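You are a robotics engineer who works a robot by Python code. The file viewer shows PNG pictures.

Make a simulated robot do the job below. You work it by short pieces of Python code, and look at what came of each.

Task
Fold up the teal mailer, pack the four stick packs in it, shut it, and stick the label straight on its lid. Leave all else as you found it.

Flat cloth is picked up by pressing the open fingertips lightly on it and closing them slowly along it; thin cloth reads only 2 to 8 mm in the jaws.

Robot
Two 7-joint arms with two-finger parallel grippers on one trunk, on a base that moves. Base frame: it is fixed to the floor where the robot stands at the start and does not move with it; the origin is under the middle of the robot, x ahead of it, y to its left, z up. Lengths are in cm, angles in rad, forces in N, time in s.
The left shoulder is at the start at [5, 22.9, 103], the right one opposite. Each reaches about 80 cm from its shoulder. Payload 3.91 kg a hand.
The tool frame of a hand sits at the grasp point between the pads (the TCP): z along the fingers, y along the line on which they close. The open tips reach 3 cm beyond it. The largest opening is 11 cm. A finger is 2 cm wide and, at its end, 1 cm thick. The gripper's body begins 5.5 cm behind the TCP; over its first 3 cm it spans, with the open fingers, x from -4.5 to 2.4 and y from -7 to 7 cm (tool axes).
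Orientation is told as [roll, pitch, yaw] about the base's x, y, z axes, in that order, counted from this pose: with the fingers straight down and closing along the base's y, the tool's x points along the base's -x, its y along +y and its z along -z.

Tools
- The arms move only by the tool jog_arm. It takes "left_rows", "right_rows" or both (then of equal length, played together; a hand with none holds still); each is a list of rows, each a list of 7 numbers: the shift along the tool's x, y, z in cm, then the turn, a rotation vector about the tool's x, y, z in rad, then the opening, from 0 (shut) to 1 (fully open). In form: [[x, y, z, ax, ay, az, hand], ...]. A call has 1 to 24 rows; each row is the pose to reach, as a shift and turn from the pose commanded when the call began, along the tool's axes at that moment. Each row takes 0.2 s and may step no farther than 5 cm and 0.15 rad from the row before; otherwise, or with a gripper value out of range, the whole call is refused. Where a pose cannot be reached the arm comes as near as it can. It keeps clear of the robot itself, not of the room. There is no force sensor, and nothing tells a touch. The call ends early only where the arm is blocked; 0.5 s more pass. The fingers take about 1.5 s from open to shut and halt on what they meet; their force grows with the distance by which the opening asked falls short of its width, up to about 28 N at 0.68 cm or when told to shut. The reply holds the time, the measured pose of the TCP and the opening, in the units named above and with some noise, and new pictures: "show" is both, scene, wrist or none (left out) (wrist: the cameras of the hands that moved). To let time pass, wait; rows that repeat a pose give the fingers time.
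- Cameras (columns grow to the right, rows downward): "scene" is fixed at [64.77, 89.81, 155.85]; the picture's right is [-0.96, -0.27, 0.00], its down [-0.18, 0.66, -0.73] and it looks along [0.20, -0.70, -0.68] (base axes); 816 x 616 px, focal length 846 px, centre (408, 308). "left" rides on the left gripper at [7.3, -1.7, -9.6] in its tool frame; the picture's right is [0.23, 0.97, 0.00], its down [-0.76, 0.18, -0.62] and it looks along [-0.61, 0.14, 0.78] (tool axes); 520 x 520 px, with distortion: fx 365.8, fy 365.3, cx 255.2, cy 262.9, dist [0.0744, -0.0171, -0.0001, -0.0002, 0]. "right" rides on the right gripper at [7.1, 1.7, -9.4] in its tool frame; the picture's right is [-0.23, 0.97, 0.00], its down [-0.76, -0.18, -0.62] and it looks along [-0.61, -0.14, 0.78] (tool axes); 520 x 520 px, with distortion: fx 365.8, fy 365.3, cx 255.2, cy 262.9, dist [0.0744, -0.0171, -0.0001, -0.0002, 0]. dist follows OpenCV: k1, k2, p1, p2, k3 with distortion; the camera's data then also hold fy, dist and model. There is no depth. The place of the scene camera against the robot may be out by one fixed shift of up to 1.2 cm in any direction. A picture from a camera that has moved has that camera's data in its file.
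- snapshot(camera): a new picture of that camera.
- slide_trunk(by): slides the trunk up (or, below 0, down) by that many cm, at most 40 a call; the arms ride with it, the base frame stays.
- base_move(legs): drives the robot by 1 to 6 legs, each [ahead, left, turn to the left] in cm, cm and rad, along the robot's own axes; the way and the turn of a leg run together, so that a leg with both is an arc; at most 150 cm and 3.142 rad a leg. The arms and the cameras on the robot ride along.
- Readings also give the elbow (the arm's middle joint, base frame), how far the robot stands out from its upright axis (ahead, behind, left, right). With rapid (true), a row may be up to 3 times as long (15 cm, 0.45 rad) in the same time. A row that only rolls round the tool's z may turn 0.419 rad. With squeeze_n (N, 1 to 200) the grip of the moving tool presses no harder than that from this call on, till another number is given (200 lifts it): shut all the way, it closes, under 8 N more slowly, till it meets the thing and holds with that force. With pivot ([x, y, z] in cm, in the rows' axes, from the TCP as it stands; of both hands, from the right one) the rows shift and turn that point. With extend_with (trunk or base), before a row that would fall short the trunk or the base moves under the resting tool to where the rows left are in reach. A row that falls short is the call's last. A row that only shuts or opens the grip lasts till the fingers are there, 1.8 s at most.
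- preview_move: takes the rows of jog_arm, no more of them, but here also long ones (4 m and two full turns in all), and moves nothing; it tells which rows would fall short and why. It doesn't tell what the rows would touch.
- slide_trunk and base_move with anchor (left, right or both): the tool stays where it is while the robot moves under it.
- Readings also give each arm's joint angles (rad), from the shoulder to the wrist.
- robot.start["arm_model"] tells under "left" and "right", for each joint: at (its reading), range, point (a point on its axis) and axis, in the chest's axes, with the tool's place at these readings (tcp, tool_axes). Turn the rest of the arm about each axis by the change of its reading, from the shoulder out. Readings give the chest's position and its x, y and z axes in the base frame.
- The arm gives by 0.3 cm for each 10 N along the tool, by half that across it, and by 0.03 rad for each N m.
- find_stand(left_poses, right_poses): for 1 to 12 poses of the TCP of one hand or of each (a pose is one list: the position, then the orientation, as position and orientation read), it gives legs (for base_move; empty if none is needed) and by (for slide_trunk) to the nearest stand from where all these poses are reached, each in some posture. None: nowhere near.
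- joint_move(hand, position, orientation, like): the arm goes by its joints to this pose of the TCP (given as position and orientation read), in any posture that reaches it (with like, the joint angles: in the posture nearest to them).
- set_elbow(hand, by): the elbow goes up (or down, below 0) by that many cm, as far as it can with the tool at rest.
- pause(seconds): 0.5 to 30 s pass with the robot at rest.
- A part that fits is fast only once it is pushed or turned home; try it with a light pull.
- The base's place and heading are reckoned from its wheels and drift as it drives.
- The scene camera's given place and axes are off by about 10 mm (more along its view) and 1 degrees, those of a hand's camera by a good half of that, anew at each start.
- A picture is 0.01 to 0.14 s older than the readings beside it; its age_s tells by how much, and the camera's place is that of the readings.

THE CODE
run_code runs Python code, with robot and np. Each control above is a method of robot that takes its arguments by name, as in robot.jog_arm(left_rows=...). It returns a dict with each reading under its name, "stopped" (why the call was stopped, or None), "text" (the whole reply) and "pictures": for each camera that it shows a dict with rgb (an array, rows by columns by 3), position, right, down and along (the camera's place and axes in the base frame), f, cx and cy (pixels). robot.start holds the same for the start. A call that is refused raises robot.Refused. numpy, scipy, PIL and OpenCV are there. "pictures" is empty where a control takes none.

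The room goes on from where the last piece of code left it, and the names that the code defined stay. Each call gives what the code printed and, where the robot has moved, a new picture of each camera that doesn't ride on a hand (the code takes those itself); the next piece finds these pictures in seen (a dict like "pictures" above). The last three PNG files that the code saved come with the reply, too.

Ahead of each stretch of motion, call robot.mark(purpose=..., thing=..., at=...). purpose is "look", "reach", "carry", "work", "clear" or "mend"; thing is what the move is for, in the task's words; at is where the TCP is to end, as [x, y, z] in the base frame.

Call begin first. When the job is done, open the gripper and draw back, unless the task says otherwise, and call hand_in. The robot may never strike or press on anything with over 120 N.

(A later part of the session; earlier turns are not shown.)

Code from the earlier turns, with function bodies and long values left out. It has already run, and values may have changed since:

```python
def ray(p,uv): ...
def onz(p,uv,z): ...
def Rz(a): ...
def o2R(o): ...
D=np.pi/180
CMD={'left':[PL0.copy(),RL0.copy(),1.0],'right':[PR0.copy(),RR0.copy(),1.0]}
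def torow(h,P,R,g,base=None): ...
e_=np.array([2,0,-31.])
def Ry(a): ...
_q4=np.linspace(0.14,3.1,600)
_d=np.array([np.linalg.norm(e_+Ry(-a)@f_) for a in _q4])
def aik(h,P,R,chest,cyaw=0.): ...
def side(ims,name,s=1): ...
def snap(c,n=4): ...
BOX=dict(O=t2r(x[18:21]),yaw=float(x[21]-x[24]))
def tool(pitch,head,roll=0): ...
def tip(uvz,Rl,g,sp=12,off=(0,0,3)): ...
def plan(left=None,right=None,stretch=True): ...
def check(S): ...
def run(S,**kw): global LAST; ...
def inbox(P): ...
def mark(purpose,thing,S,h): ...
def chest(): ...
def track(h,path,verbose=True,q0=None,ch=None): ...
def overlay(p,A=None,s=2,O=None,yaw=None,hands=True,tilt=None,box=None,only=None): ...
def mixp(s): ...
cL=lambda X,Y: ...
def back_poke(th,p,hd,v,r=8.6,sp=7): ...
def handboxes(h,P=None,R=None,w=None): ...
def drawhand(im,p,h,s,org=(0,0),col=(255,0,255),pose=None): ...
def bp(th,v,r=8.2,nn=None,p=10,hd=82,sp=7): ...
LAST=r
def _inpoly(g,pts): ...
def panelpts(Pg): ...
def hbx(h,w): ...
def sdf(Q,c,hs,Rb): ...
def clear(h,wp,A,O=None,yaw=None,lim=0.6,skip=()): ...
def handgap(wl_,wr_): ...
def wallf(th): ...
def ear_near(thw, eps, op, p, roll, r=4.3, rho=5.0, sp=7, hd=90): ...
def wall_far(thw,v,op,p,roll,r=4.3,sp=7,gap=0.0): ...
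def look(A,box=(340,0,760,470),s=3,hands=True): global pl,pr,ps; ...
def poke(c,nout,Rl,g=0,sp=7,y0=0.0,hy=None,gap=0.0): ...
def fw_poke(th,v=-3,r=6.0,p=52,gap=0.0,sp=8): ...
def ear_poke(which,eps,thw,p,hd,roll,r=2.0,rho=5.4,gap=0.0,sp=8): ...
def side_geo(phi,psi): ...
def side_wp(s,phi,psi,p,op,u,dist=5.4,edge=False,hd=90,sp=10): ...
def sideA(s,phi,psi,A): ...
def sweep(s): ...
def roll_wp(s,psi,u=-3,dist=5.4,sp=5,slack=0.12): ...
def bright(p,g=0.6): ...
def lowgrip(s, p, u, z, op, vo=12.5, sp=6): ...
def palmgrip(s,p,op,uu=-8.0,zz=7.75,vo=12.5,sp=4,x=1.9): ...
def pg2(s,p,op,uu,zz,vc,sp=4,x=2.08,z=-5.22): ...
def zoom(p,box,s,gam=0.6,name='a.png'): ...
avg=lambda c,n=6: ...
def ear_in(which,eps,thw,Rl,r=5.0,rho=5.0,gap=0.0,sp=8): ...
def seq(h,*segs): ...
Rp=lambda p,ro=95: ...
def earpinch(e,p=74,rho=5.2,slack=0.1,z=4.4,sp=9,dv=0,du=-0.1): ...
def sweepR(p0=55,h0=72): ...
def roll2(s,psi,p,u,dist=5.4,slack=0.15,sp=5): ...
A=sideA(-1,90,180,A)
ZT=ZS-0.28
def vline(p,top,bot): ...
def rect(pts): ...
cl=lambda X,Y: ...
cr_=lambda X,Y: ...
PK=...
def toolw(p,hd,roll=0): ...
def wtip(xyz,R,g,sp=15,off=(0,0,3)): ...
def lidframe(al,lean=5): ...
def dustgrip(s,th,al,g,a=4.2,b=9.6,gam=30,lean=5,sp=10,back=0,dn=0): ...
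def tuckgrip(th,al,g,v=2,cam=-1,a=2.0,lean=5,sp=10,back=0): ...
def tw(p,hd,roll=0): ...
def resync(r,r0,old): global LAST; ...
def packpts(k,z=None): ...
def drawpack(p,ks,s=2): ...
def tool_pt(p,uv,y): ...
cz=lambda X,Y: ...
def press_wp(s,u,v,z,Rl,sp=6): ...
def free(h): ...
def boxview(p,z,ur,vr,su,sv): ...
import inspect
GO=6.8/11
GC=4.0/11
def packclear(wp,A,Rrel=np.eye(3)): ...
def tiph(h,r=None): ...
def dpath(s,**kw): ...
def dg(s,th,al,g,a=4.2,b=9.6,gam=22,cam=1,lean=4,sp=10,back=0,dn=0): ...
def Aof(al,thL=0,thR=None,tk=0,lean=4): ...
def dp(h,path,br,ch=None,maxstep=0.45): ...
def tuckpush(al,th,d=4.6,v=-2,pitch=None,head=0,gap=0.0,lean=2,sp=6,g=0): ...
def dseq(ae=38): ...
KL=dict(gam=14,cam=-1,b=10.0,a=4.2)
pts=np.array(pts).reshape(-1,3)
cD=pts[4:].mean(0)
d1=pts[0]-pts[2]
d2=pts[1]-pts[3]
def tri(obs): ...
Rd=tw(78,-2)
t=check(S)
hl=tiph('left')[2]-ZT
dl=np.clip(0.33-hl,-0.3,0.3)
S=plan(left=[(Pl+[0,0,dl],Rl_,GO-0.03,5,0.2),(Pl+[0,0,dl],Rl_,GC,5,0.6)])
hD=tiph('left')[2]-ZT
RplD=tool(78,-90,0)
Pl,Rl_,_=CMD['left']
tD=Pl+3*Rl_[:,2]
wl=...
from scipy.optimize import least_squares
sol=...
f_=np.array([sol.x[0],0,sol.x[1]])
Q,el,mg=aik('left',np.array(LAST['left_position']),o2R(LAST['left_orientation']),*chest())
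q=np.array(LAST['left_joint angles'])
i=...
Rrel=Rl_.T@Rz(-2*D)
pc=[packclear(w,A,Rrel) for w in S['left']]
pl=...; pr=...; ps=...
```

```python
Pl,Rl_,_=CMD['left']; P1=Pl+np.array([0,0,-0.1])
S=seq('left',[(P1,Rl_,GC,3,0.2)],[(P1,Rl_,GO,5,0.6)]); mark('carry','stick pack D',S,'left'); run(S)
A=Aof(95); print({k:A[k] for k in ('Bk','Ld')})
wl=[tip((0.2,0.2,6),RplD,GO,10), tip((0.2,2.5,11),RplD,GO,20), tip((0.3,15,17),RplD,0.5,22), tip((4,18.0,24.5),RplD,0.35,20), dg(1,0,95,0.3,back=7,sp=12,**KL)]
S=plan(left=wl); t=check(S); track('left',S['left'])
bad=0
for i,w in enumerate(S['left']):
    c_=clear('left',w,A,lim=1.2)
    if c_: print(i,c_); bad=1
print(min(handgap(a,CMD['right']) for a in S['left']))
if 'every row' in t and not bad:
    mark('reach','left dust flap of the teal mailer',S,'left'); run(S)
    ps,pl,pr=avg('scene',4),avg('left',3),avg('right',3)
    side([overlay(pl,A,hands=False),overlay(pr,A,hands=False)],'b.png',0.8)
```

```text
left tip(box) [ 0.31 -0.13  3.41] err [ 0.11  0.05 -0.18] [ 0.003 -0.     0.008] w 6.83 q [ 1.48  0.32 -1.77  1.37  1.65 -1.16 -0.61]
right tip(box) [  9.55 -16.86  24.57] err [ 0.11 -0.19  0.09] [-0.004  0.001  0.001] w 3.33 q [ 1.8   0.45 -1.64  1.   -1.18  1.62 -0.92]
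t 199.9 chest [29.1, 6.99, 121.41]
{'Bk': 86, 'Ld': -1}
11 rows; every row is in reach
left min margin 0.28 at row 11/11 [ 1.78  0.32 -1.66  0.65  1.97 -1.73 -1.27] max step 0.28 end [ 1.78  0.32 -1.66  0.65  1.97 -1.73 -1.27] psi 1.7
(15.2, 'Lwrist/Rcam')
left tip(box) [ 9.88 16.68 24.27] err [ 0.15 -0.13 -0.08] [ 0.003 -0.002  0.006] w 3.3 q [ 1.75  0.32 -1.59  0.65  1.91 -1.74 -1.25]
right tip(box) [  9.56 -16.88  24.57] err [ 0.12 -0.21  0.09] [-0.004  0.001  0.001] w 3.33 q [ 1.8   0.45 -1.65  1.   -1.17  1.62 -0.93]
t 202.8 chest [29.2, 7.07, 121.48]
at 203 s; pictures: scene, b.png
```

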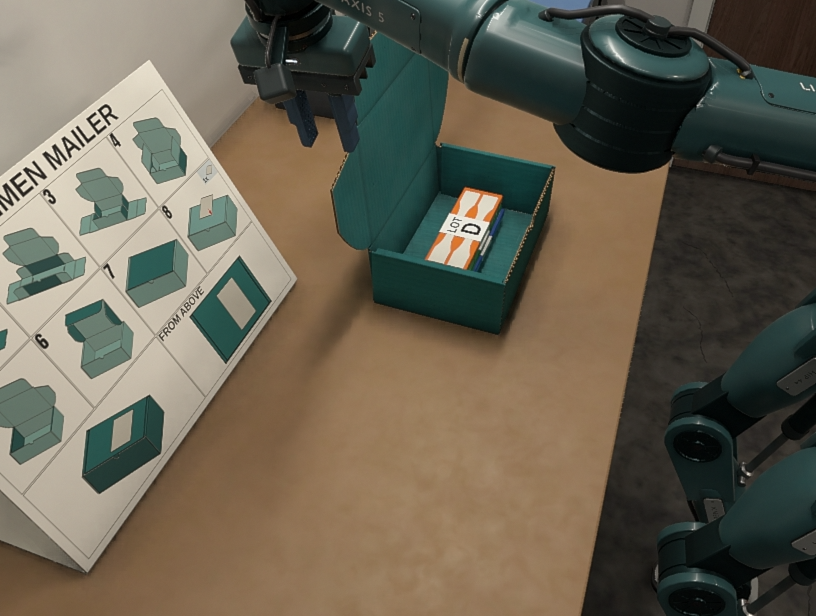

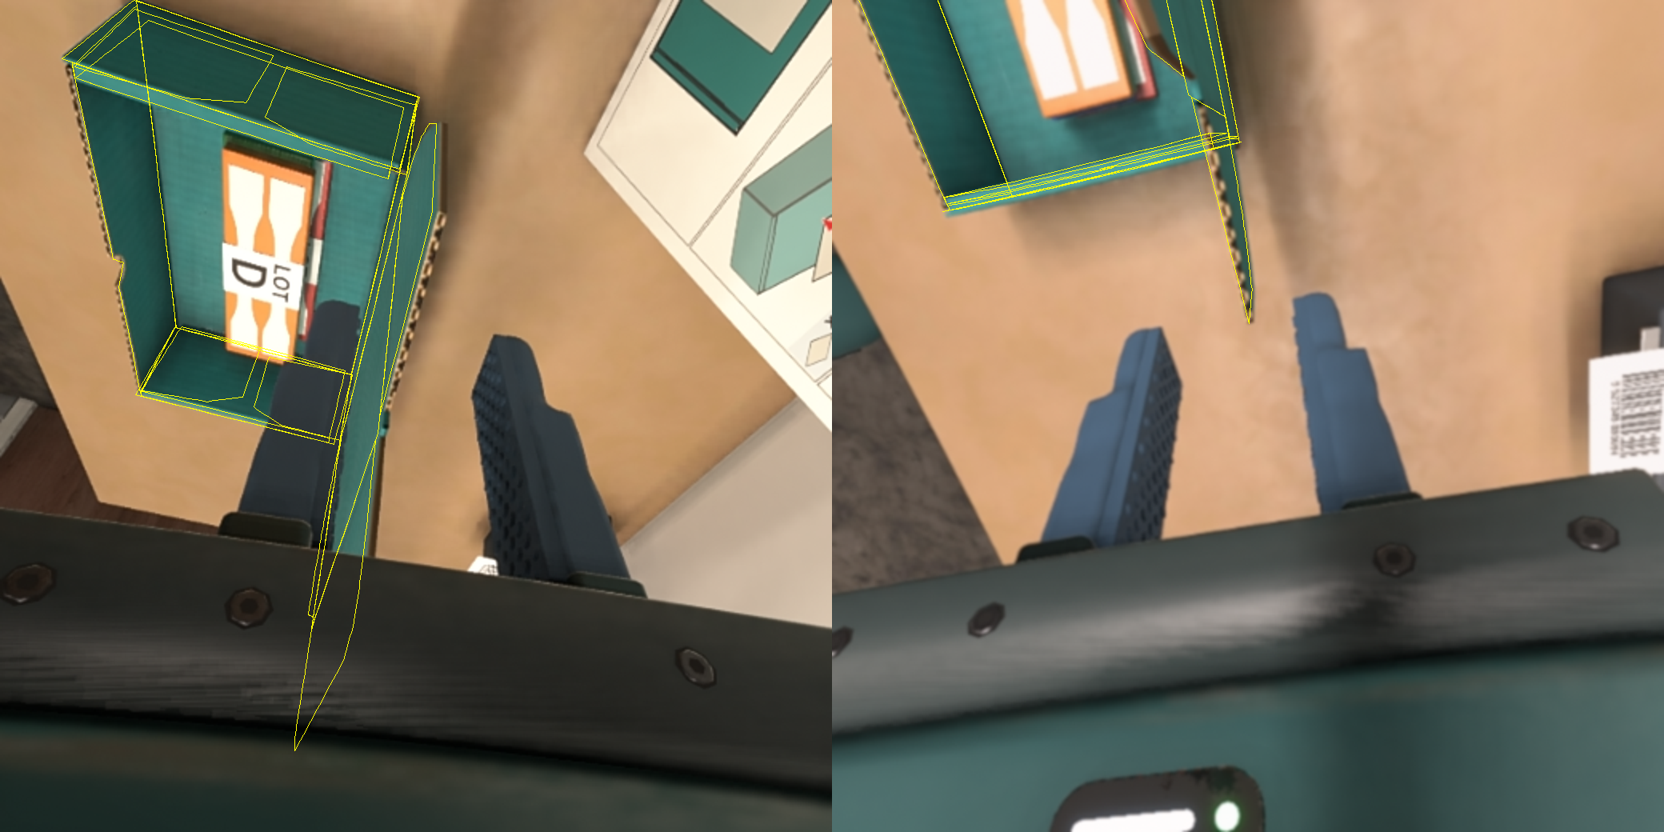

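```python
KR=dict(gam=14,cam=1,b=10.4,a=4.2); KL=dict(gam=14,cam=-1,b=10.0,a=4.2)
BOX['yaw']=-0.072
free('left'); free('right')
S=plan(left=[dg(1,0,95.2,0.24,back=3,sp=8,**KL),dg(1,0,95.2,0.14,sp=6,**KL)],right=[dg(-1,0,95.2,0.24,back=3,sp=8,**KR),dg(-1,0,95.2,0.14,sp=6,**KR)])
t=check(S)
for h in S:
    print(h,[clear(h,w,A,lim=1.2,skip=('dL','dR')) for w in S[h]])
assert 'every row' in t
mark('reach','dust flaps of the teal mailer',S,'left'); run(S)
ps,pl,pr=avg('scene',2),avg('left',3),avg('right',3)
side([overlay(pl,A,hands=False),overlay(pr,A,hands=False)],'b.png',0.8)
```

```text
5 rows; every row is in reach
left ['', '', '', '', '']
right ['', '', '', '', '']
left tip(box) [ 9.02 15.05 17.65] err [-0.13 -0.04  0.07] [ 0.     0.001 -0.003] w 1.56 q [ 1.65  0.37 -1.62  0.8   1.9  -1.6  -1.2 ]
right tip(box) [  8.93 -15.05  17.76] err [-0.26  0.07 -0.22] [ 0.    -0.004 -0.004] w 1.56 q [ 1.69  0.46 -1.67  1.07 -1.21  1.49 -0.88]
t 204.4 chest [29.02, 7.04, 121.62]
at 204 s; pictures: scene, b.png
```

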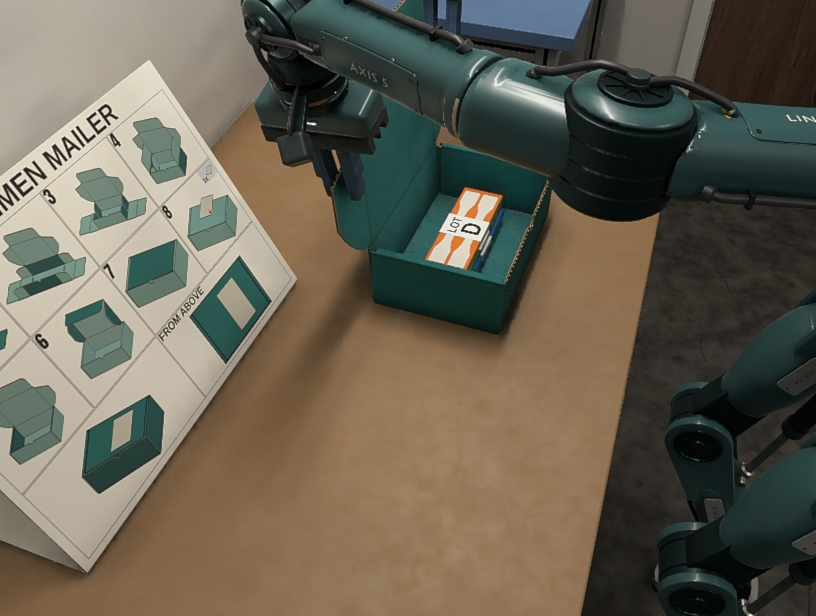

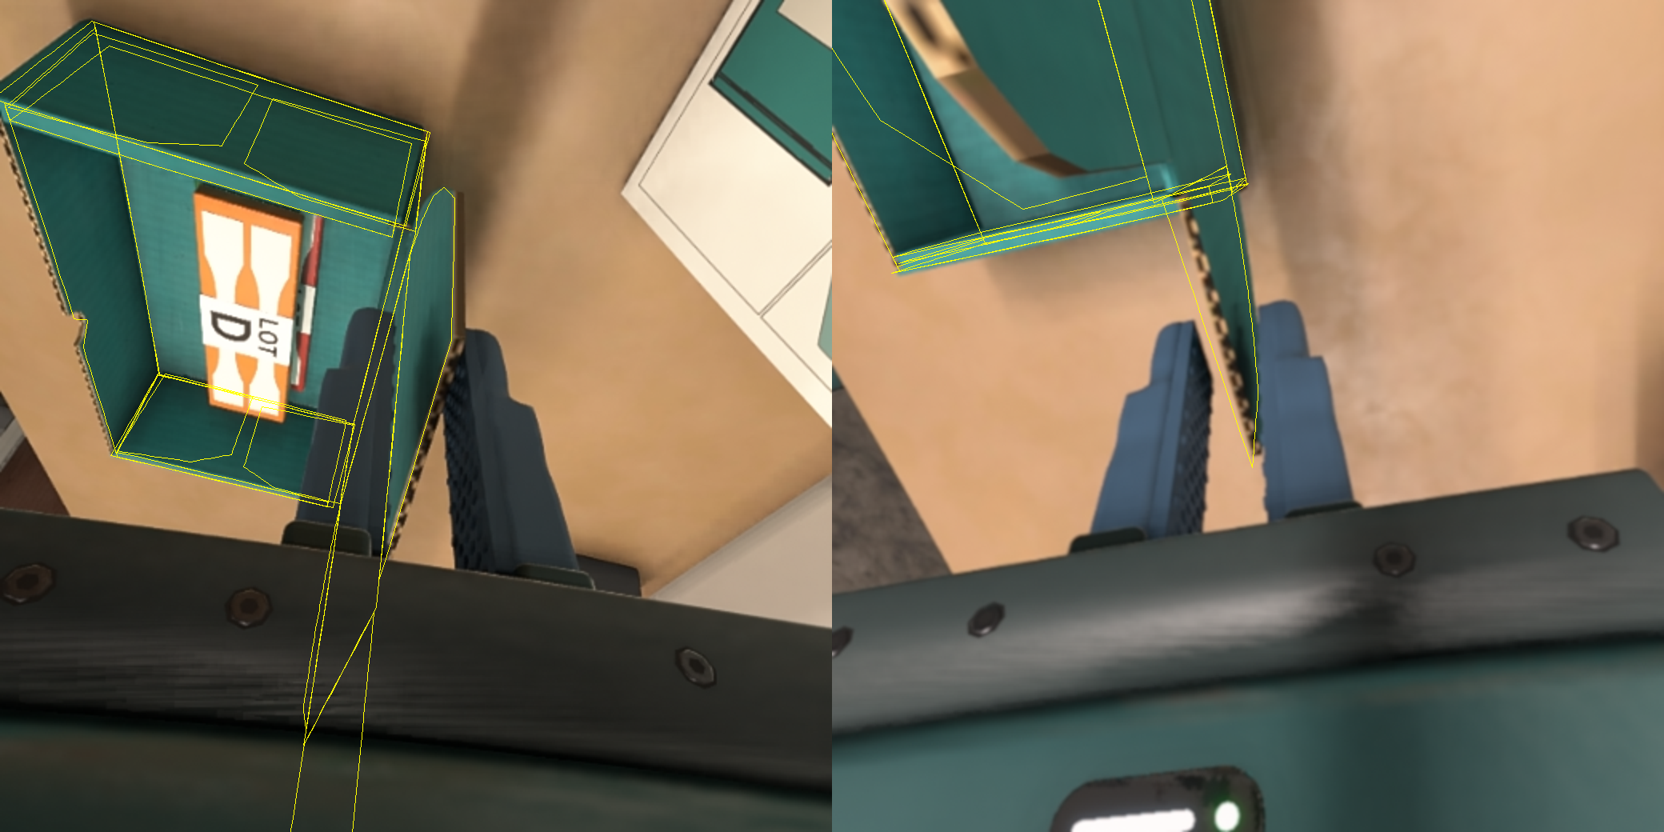

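```python
AL0=96.3
S=plan(left=[dg(1,0,AL0,0.11,sp=3,**KL)+(0.2,),dg(1,0,AL0,0,sp=3,**KL)+(1.0,)],right=[dg(-1,0,AL0+0.6,0.11,sp=3,**KR)+(0.2,),dg(-1,0,AL0+0.6,0,sp=3,**KR)+(1.0,)])
mark('reach','dust flaps of the teal mailer',S,'left'); run(S,squeeze_n=15)
ps,pl,pr=avg('scene',2),avg('left',3),avg('right',3)
A=Aof(AL0)
side([overlay(pl,A,hands=False),overlay(pr,A,hands=False)],'b.png',0.8)
```

```text
left tip(box) [ 9.24 15.11 17.58] err [-0.09  0.01  0.02] [ 0.002  0.003 -0.005] w 0.22 q [ 1.65  0.34 -1.62  0.74  1.91 -1.63 -1.22]
right tip(box) [  9.51 -15.03  17.84] err [ 0.    0.08 -0.11] [-0.001 -0.006  0.   ] w 0.22 q [ 1.68  0.42 -1.67  1.   -1.2   1.53 -0.92]
t 207.8 chest [29.03, 7.05, 121.62]
at 208 s; pictures: scene, b.png
```

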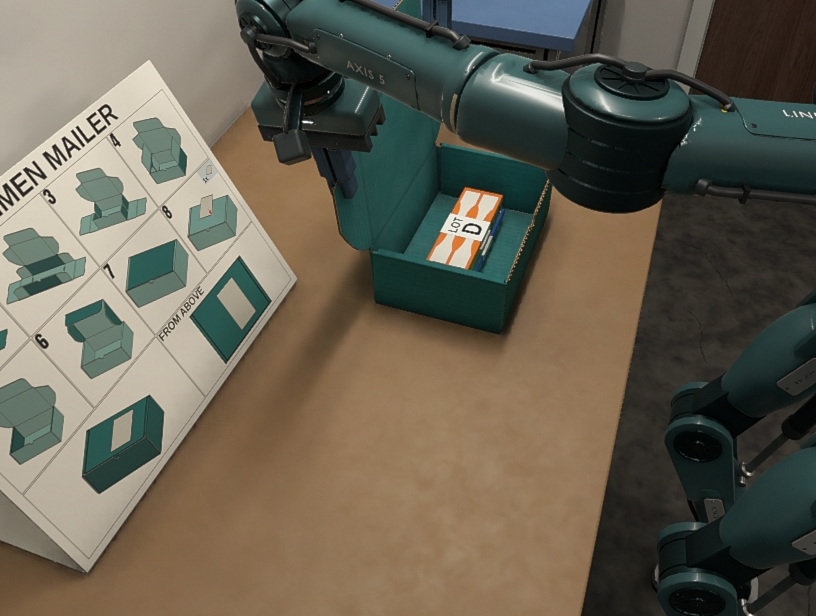

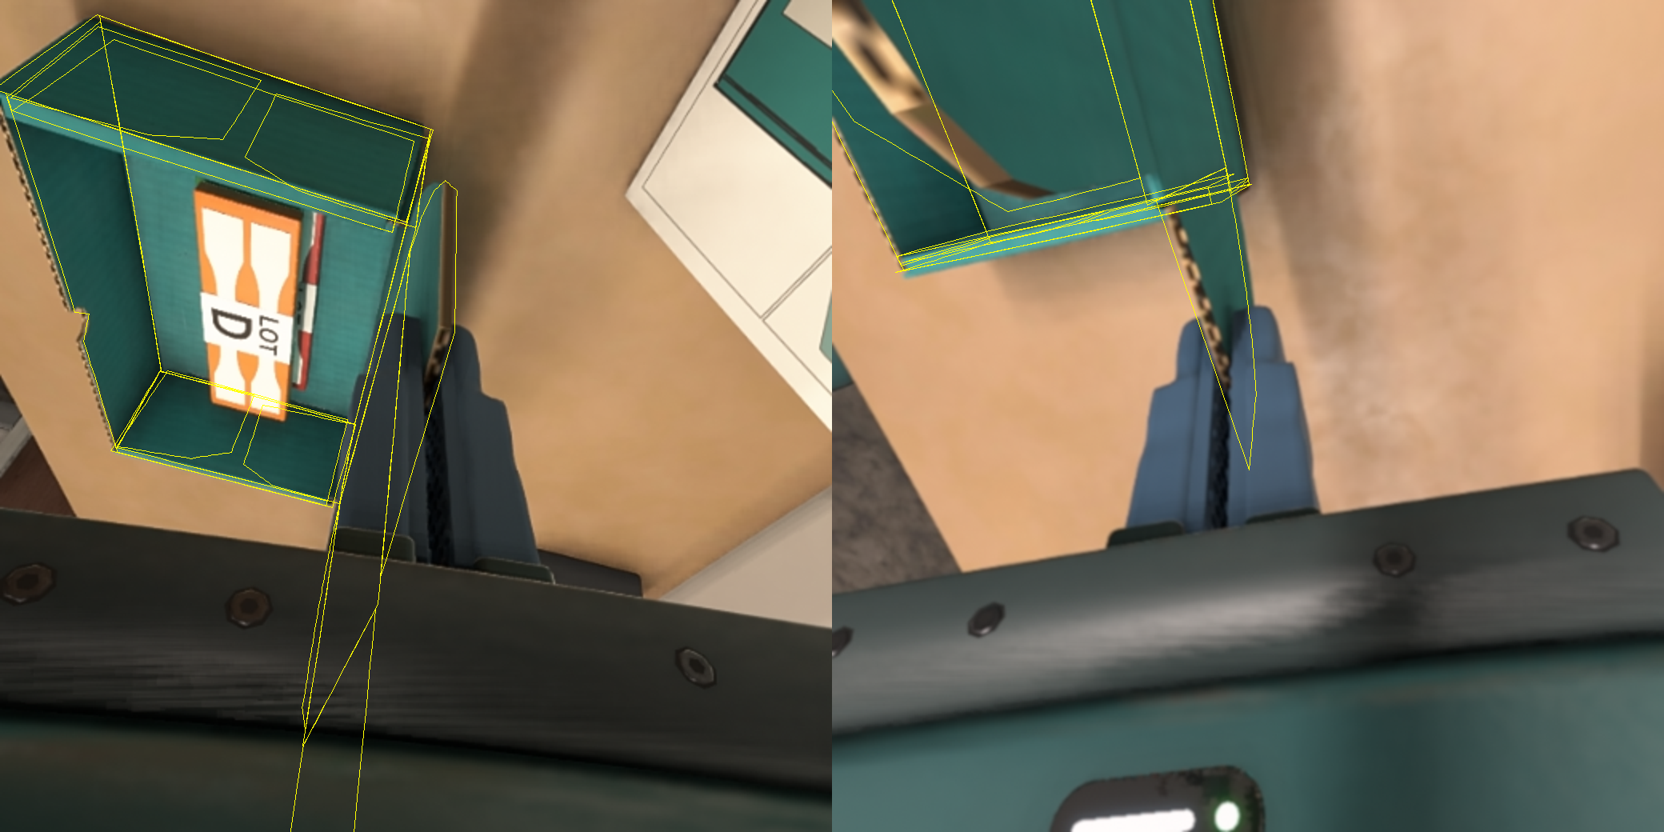

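```python
ths=np.linspace(0,95,17)[1:]
S={'left':[dg(1,th,AL0,0,**KL)[:3] for th in ths],'right':[dg(-1,th,AL0+0.6*(1-th/95),0,**KR)[:3] for th in ths]}
t=check(S)
for h in S: print(h,set(clear(h,w,Aof(AL0,th),lim=1.0,skip=('dL','dR')) for w,th in zip(S[h],ths)))
print(min(handgap(a,b) for a,b in zip(S['left'],S['right'])))
assert 'every row' in t
mark('work','dust flaps of the teal mailer',S,'left'); run(S)
ps,pl,pr=avg('scene',2),avg('left',3),avg('right',3)
A=Aof(AL0,95)
side([overlay(pl,A,hands=False),overlay(pr,A,hands=False)],'b.png',0.8)
```

```text
16 rows; every row is in reach
left {''}
right {''}
(8.9, 'Lrail/Rrail')
left tip(box) [ 5.16 10.7  17.98] err [-0.01  0.16 -0.04] [ 0.002 -0.    -0.   ] w 0.22 q [ 1.84  0.44 -1.84  1.39  1.72 -1.39  0.94]
right tip(box) [  5.04 -10.57  18.35] err [-0.19 -0.02 -0.07] [-0.001 -0.001 -0.006] w 0.22 q [ 1.88  0.36 -1.89  1.42 -1.38  1.38  1.18]
t 211.4 chest [29.03, 7.05, 121.64]
at 211 s; pictures: scene, b.png
```

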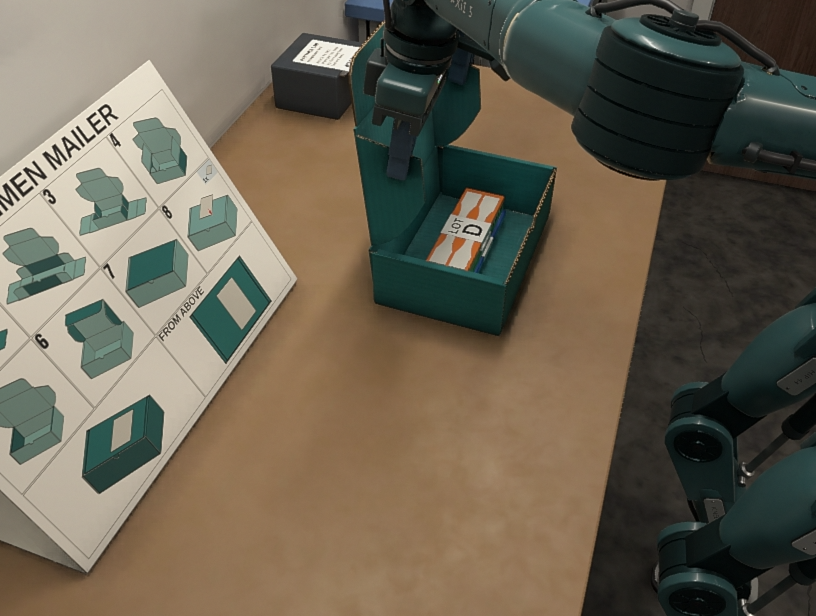

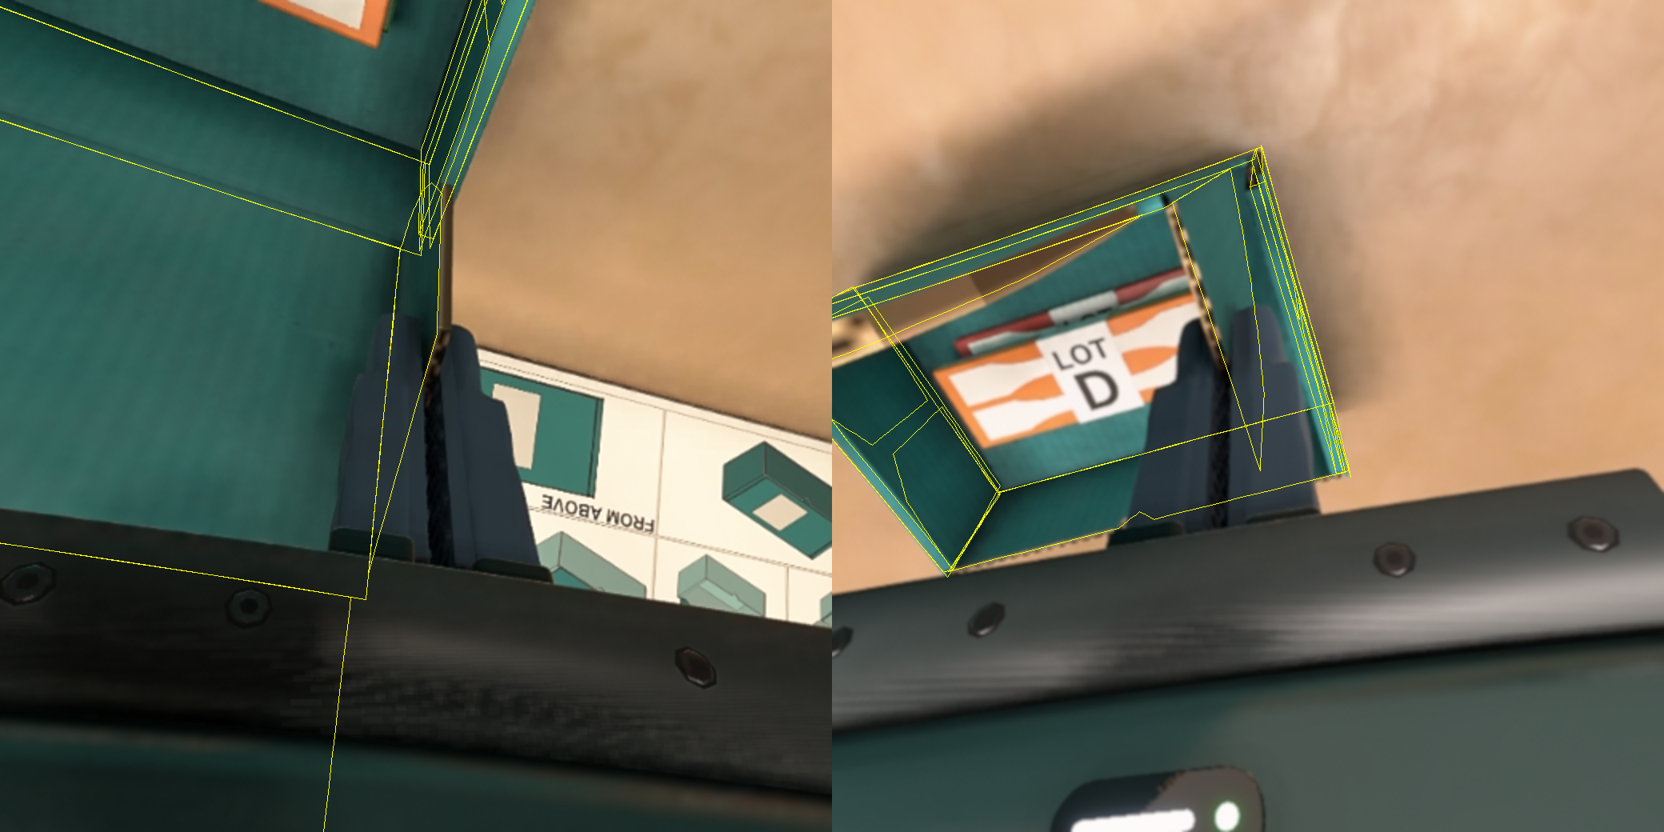

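```python
als=np.linspace(AL0,58,9)[1:]
S={'left':[dg(1,95,al,0,**KL)[:3] for al in als],'right':[dg(-1,95,al,0,**KR)[:3] for al in als]}
t=check(S); assert 'every row' in t
mark('work','lid of the teal mailer',S,'left'); run(S)
ps,pl,pr=avg('scene',2),avg('left',3),avg('right',3)
A=Aof(58,95)
side([overlay(pl,A,hands=False),overlay(pr,A,hands=False)],'b.png',0.8)
overlay(ps,A,s=3,box=(330,60,600,350),hands=False).save('a.png')
```

```text
8 rows; every row is in reach
left tip(box) [-0.71 10.67 14.03] err [-0.11  0.14  0.13] [-0.003 -0.007  0.003] w 0.22 q [ 1.79  0.68 -2.04  2.19  0.65 -1.23  1.82]
right tip(box) [ -1.03 -10.52  14.14] err [-0.22  0.03 -0.1 ] [ 0.002 -0.006 -0.006] w 0.22 q [ 1.92  0.38 -2.14  2.15 -2.33  1.34  2.16]
t 213.4 chest [29.01, 7.06, 121.67]
at 213 s; pictures: scene, b.png, a.png
```

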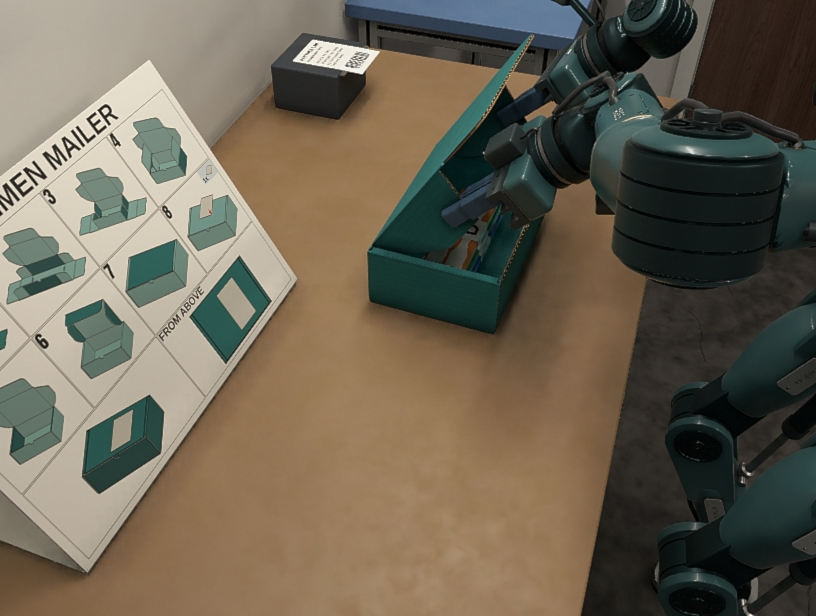

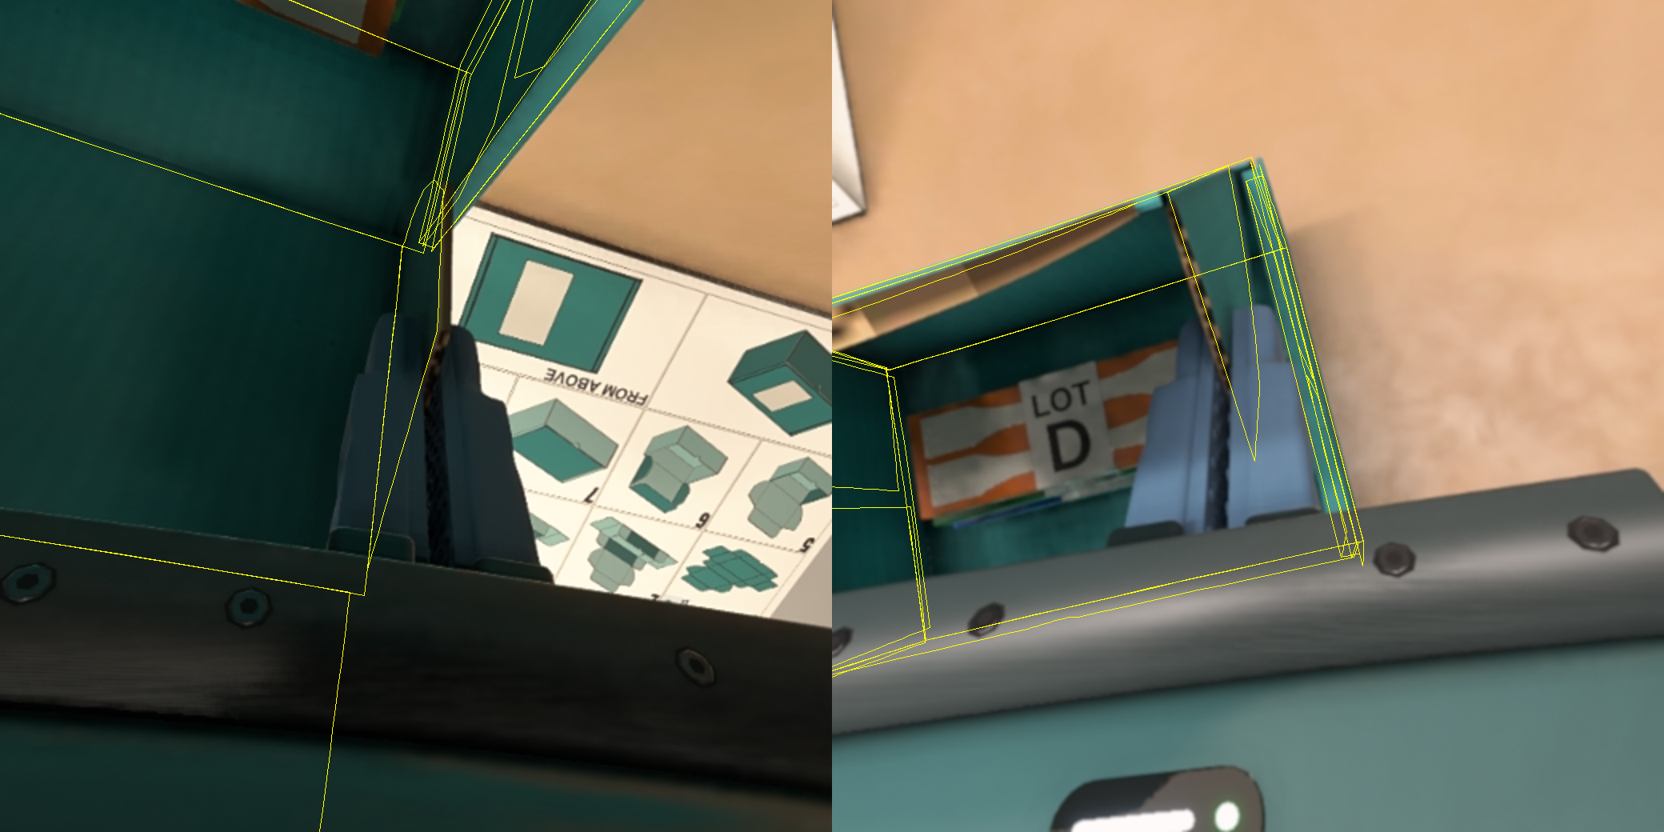

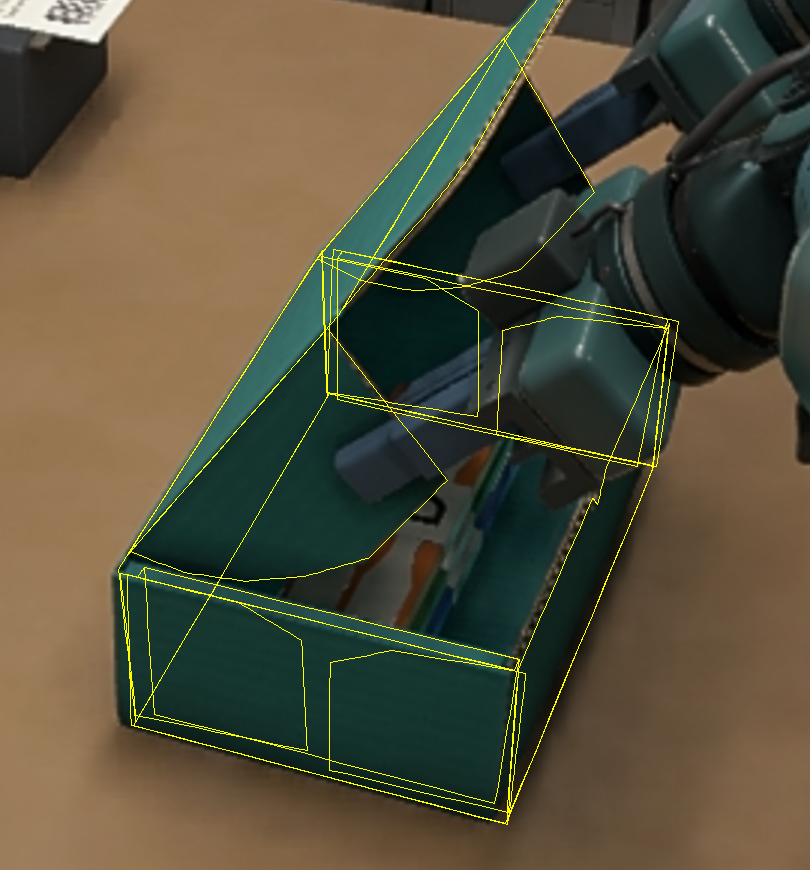

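```python
for ae in (38,35,33):
    als=np.linspace(58,ae,7)[1:]
    for h,s,kw in (('left',1,KL),('right',-1,KR)):
        pth=[dg(s,95,al,0,**kw)[:3] for al in als]+[dg(s,90,ae,0.12,back=b_,**kw)[:3] for b_ in (2.2,4.4)]
        print(ae,h,robot.preview_move(**{h+'_rows':[torow(h,*w) for w in pth]})['text'][:200]); track(h,pth)
        print('   ',[clear(h,w,Aof(ae,90),lim=1.3,skip=('dL','dR')) for w in pth[-3:]])
print(LAST['left_elbow'] if 'left_elbow' in LAST else [k for k in LAST])
```

```text
38 left every row is in reach
left min margin 0.11 at row 8/8 [ 1.63  0.65 -2.28  2.41 -0.03 -1.57  2.08] max step 0.12 end [ 1.63  0.65 -2.28  2.41 -0.03 -1.57  2.08] psi 1.9
    ['', '', '']
38 right every row is in reach
right min margin 0.14 at row 7/8 [ 1.84  0.12 -2.42  2.27 -2.72  1.7   2.56] max step 0.12 end [ 1.86  0.08 -2.4   2.34 -2.67  1.75  2.61] psi 2.3
    ['', '', '']
35 left every row is in reach
left min margin 0.13 at row 8/8 [ 1.57  0.63 -2.31  2.39 -0.14 -1.62  2.11] max step 0.13 end [ 1.57  0.63 -2.31  2.39 -0.14 -1.62  2.11] psi 1.9
    ['tip+/oL 1.2, tip+/sL 0.9, tip+/iL 1.0', '', '']
35 right every row is in reach
right min margin 0.09 at row 7/8 [ 1.79  0.08 -2.45  2.25 -2.77  1.77  2.59] max step 0.12 end [ 1.81  0.04 -2.44  2.32 -2.72  1.83  2.64] psi 2.3
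    ['tip+/sR 1.1, tip+/iR 1.3', '', '']
33 left every row is in reach
left min margin 0.14 at row 8/8 [ 1.54  0.62 -2.32  2.37 -0.2  -1.65  2.12] max step 0.15 end [ 1.54  0.62 -2.32  2.37 -0.2  -1.65  2.12] psi 1.9
    ['tip+/oL 0.9, tip-/sL 1.1, tip+/sL 0.5, tip-/iL 1.0, tip+/iL 0.6', 'tip+/sL 1.3', '']
33 right every row is in reach
right min margin 0.05 at row 7/8 [ 1.81  0.   -2.51  2.24 -2.75  1.78  2.69] max step 0.13 end [ 1.82 -0.04 -2.5   2.3  -2.7   1.84  2.74] psi 2.4
    ['tip+/oR 1.1, tip-/sR 1.2, tip+/sR 0.7, tip-/iR 1.2, tip+/iR 0.9', '', '']
[59.04, 48.07, 126.02]
at 213 s; pictures: scene
```

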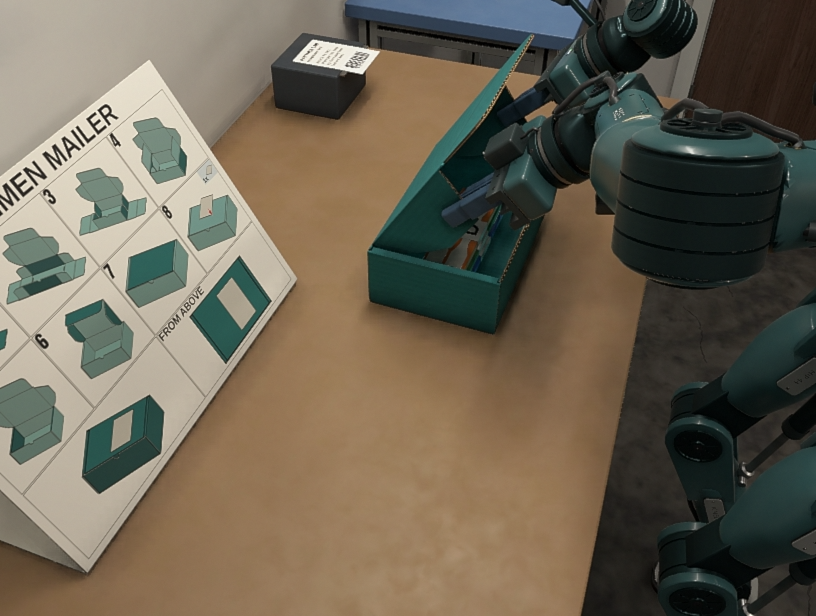

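```python
als=np.linspace(58,35,8)[1:]; thl=np.linspace(95,92,8)[1:]
S={'left':[dg(1,th,al,0,**KL)[:3] for al,th in zip(als,thl)],'right':[dg(-1,th,al,0,**KR)[:3] for al,th in zip(als,thl)]}
t=check(S); assert 'every row' in t
mark('work','lid of the teal mailer',S,'left'); run(S)
ps,pl,pr=avg('scene',2),avg('left',3),avg('right',3)
A=Aof(35,92)
side([overlay(pl,A,hands=False),overlay(pr,A,hands=False)],'b.png',0.8)
overlay(ps,A,s=3,box=(330,60,600,350),hands=False).save('a.png')
```

```text
7 rows; every row is in reach
left tip(box) [-2.4  10.89  9.97] err [-0.04  0.14  0.04] [-0.004 -0.005  0.001] w 0.24 q [ 1.48  0.66 -2.19  2.24 -0.16 -1.49  2.07]
right tip(box) [ -2.86 -10.75  10.21] err [-0.19  0.02  0.04] [ 0.001 -0.008 -0.001] w 0.22 q [ 1.7   0.17 -2.39  2.18 -2.86  1.76  2.5 ]
t 215.4 chest [29.17, 7.06, 121.72]
at 215 s; pictures: scene, b.png, a.png
```

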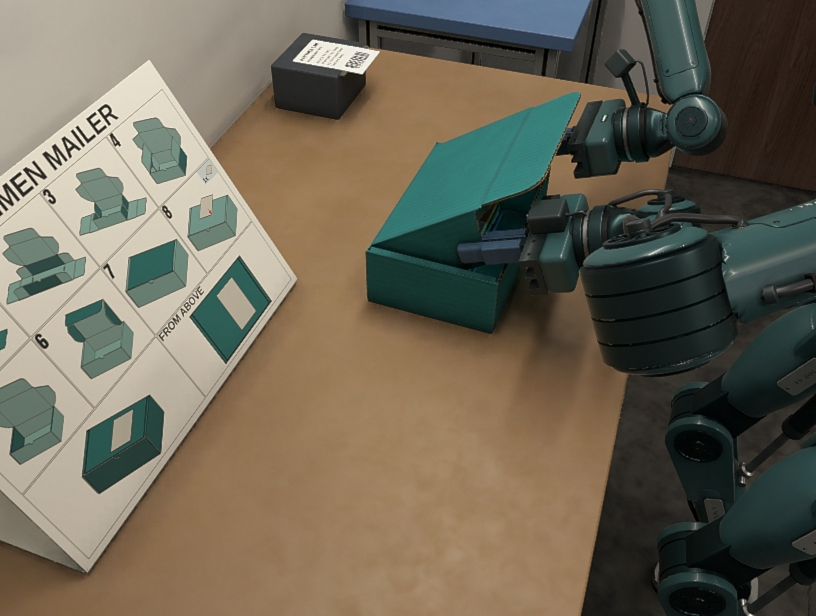

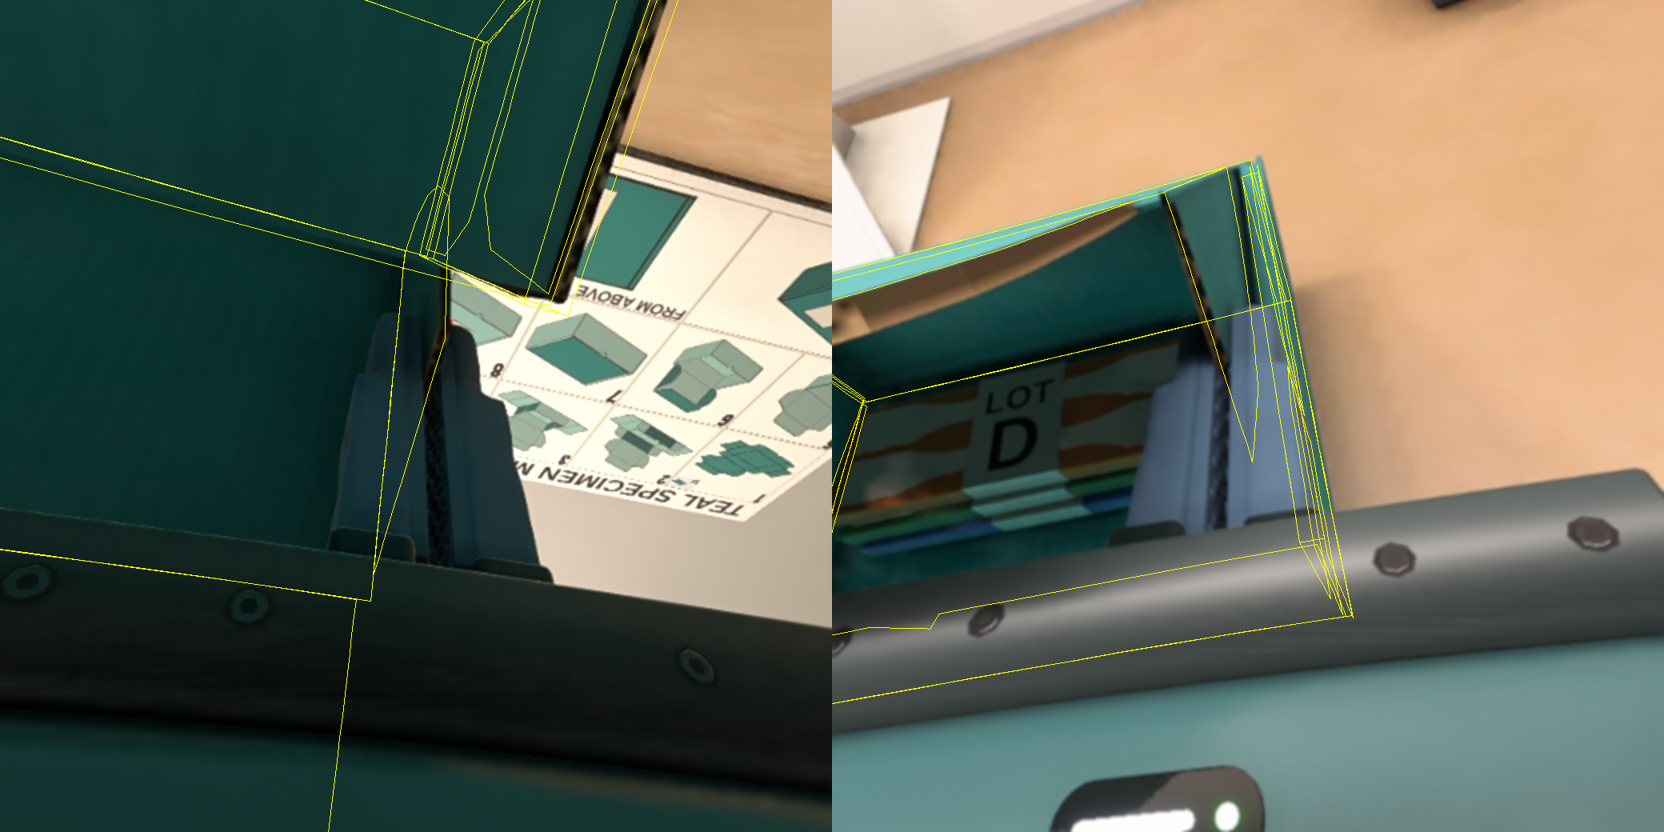

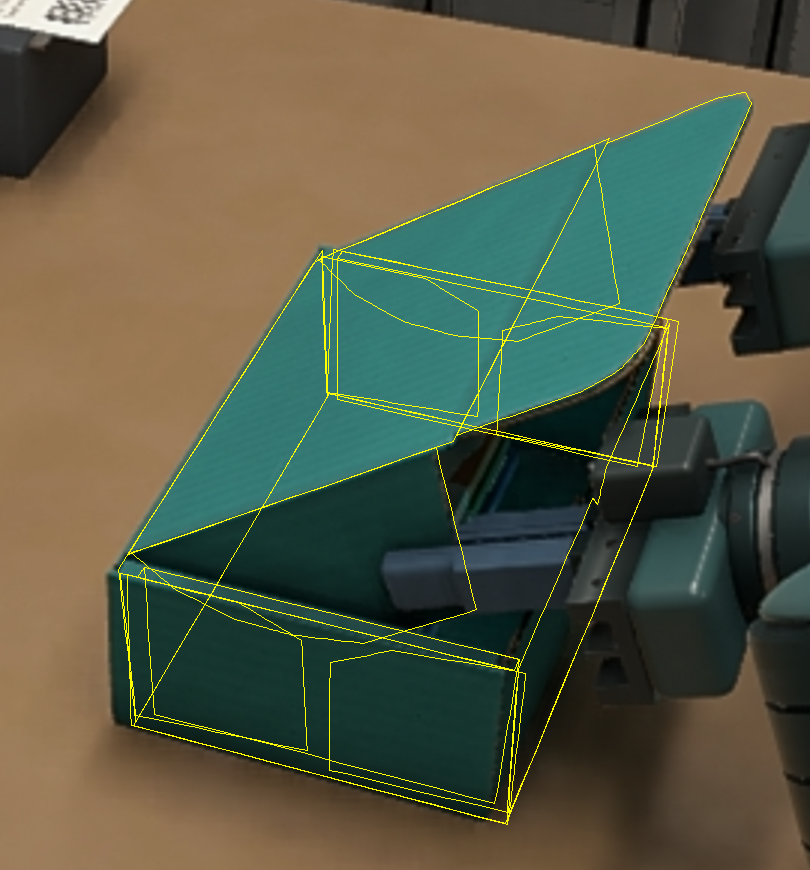

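```python
ps=avg('scene',6); zoom(ps,(350,220,520,345),7,0.6,'a.png')
def tuckpush(al,th,d=4.6,v=0.5,pitch=None,head=0,gap=0.0,lean=0.5,sp=6,g=0):
    H,sh,xh=lidframe(al,lean); dd=sh*np.cos(th*D)+xh*np.sin(th*D); no=sh*np.sin(th*D)-xh*np.cos(th*D)
    C=H+15.05*sh+d*dd+(0.14+gap)*no+np.array([0,v,0])
    p=0.42*(90+al-th)+6 if pitch is None else pitch
    return tip(C,tool(p,head,0),g,sp,off=(0.9,0,2.95))
TP=[(40,0),(38,15),(38,30),(38,45),(37,60),(35,75),(33,90),(30,100),(28,106),(25,104),(22,100)]
for hd,v in ((0,1),(-15,1),(-30,1)):
    pth=[tuckpush(al,th,head=hd,v=v) for al,th in TP]
    pre=[dg(1,90,35,0.12,back=4.5,**KL), tip((-7,17,14),tool(30,0,0),0), tip((-9,16,23),tool(55,hd,0),0), tuckpush(45,0,gap=2,head=hd,v=v)]
    print(hd,robot.preview_move(left_rows=[torow('left',*w[:3]) for w in pre+pth])['text'][:300])
    S_=plan(left=pre+pth); o=track('left',S_['left']); print([round(float(x[2]),2) for x in o]); print(dp('left',pth,0)[0])
```

```text
0 left hand would fall short: row 3 (row 3: joint 4 at its end (1 is at the shoulder); short by 9.6 cm and 0.419 rad; another posture of the arm reaches the last pose; with extend_with the robot looks for a place from which the rows are in reach)
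left min margin -0.02 at row 6/38 [ 1.81  1.02 -2.17  2.53  0.31 -1.28  1.77] max step 0.30 end [ 1.28  0.27 -2.17  2.15 -0.29 -1.9   2.04] psi 1.7
[0.21, 0.14, 0.08, 0.04, 0.01, -0.02, -0.01, 0.02, 0.07, 0.12, 0.14, 0.17, 0.2, 0.23, 0.26, 0.29, 0.33, 0.36, 0.4, 0.44, 0.48, 0.52, 0.55, 0.5, 0.46, 0.42, 0.35, 0.29, 0.23, 0.19, 0.17, 0.17, 0.18, 0.21, 0.19, 0.12, 0.08, 0.11]
0.16305499224785922
-15 left hand would fall short: row 3 (row 3: joint 4 at its end (1 is at the shoulder); short by 9.5 cm and 0.489 rad; another posture of the arm reaches the last pose; with extend_with the robot looks for a place from which the rows are in reach)
left min margin -0.02 at row 6/38 [ 1.83  1.06 -2.19  2.53  0.31 -1.2   1.7 ] max step 0.32 end [ 1.38  0.42 -2.3   2.23 -0.46 -1.6   2.07] psi 1.8
[0.21, 0.14, 0.08, 0.04, 0.01, -0.02, -0.01, 0.03, 0.09, 0.13, 0.15, 0.17, 0.2, 0.22, 0.25, 0.28, 0.31, 0.34, 0.38, 0.41, 0.45, 0.49, 0.52, 0.48, 0.43, 0.39, 0.32, 0.25, 0.18, 0.13, 0.1, 0.09, 0.1, 0.13, 0.17, 0.22, 0.27, 0.27]
0.08936703298675679
-30 left hand would fall short: row 3 (row 3: joint 4 at its end (1 is at the shoulder); short by 9.5 cm and 0.646 rad; another posture of the arm reaches the last pose; with extend_with the robot looks for a place from which the rows are in reach)
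left min margin -0.01 at row 6/39 [ 1.82  1.09 -2.2   2.52  0.25 -1.16  1.68] max step 0.35 end [ 1.35  0.68 -2.24  2.23 -0.69 -1.14  2.01] psi 1.8
[0.21, 0.14, 0.08, 0.04, 0.01, -0.01, -0.0, 0.03, 0.09, 0.17, 0.19, 0.2, 0.22, 0.24, 0.26, 0.28, 0.31, 0.33, 0.36, 0.39, 0.43, 0.46, 0.49, 0.52, 0.47, 0.43, 0.39, 0.31, 0.24, 0.17, 0.12, 0.09, 0.08, 0.09, 0.12, 0.17, 0.22, 0.27, 0.28]
0.08342038308319068
at 215 s; pictures: scene, a.png
```

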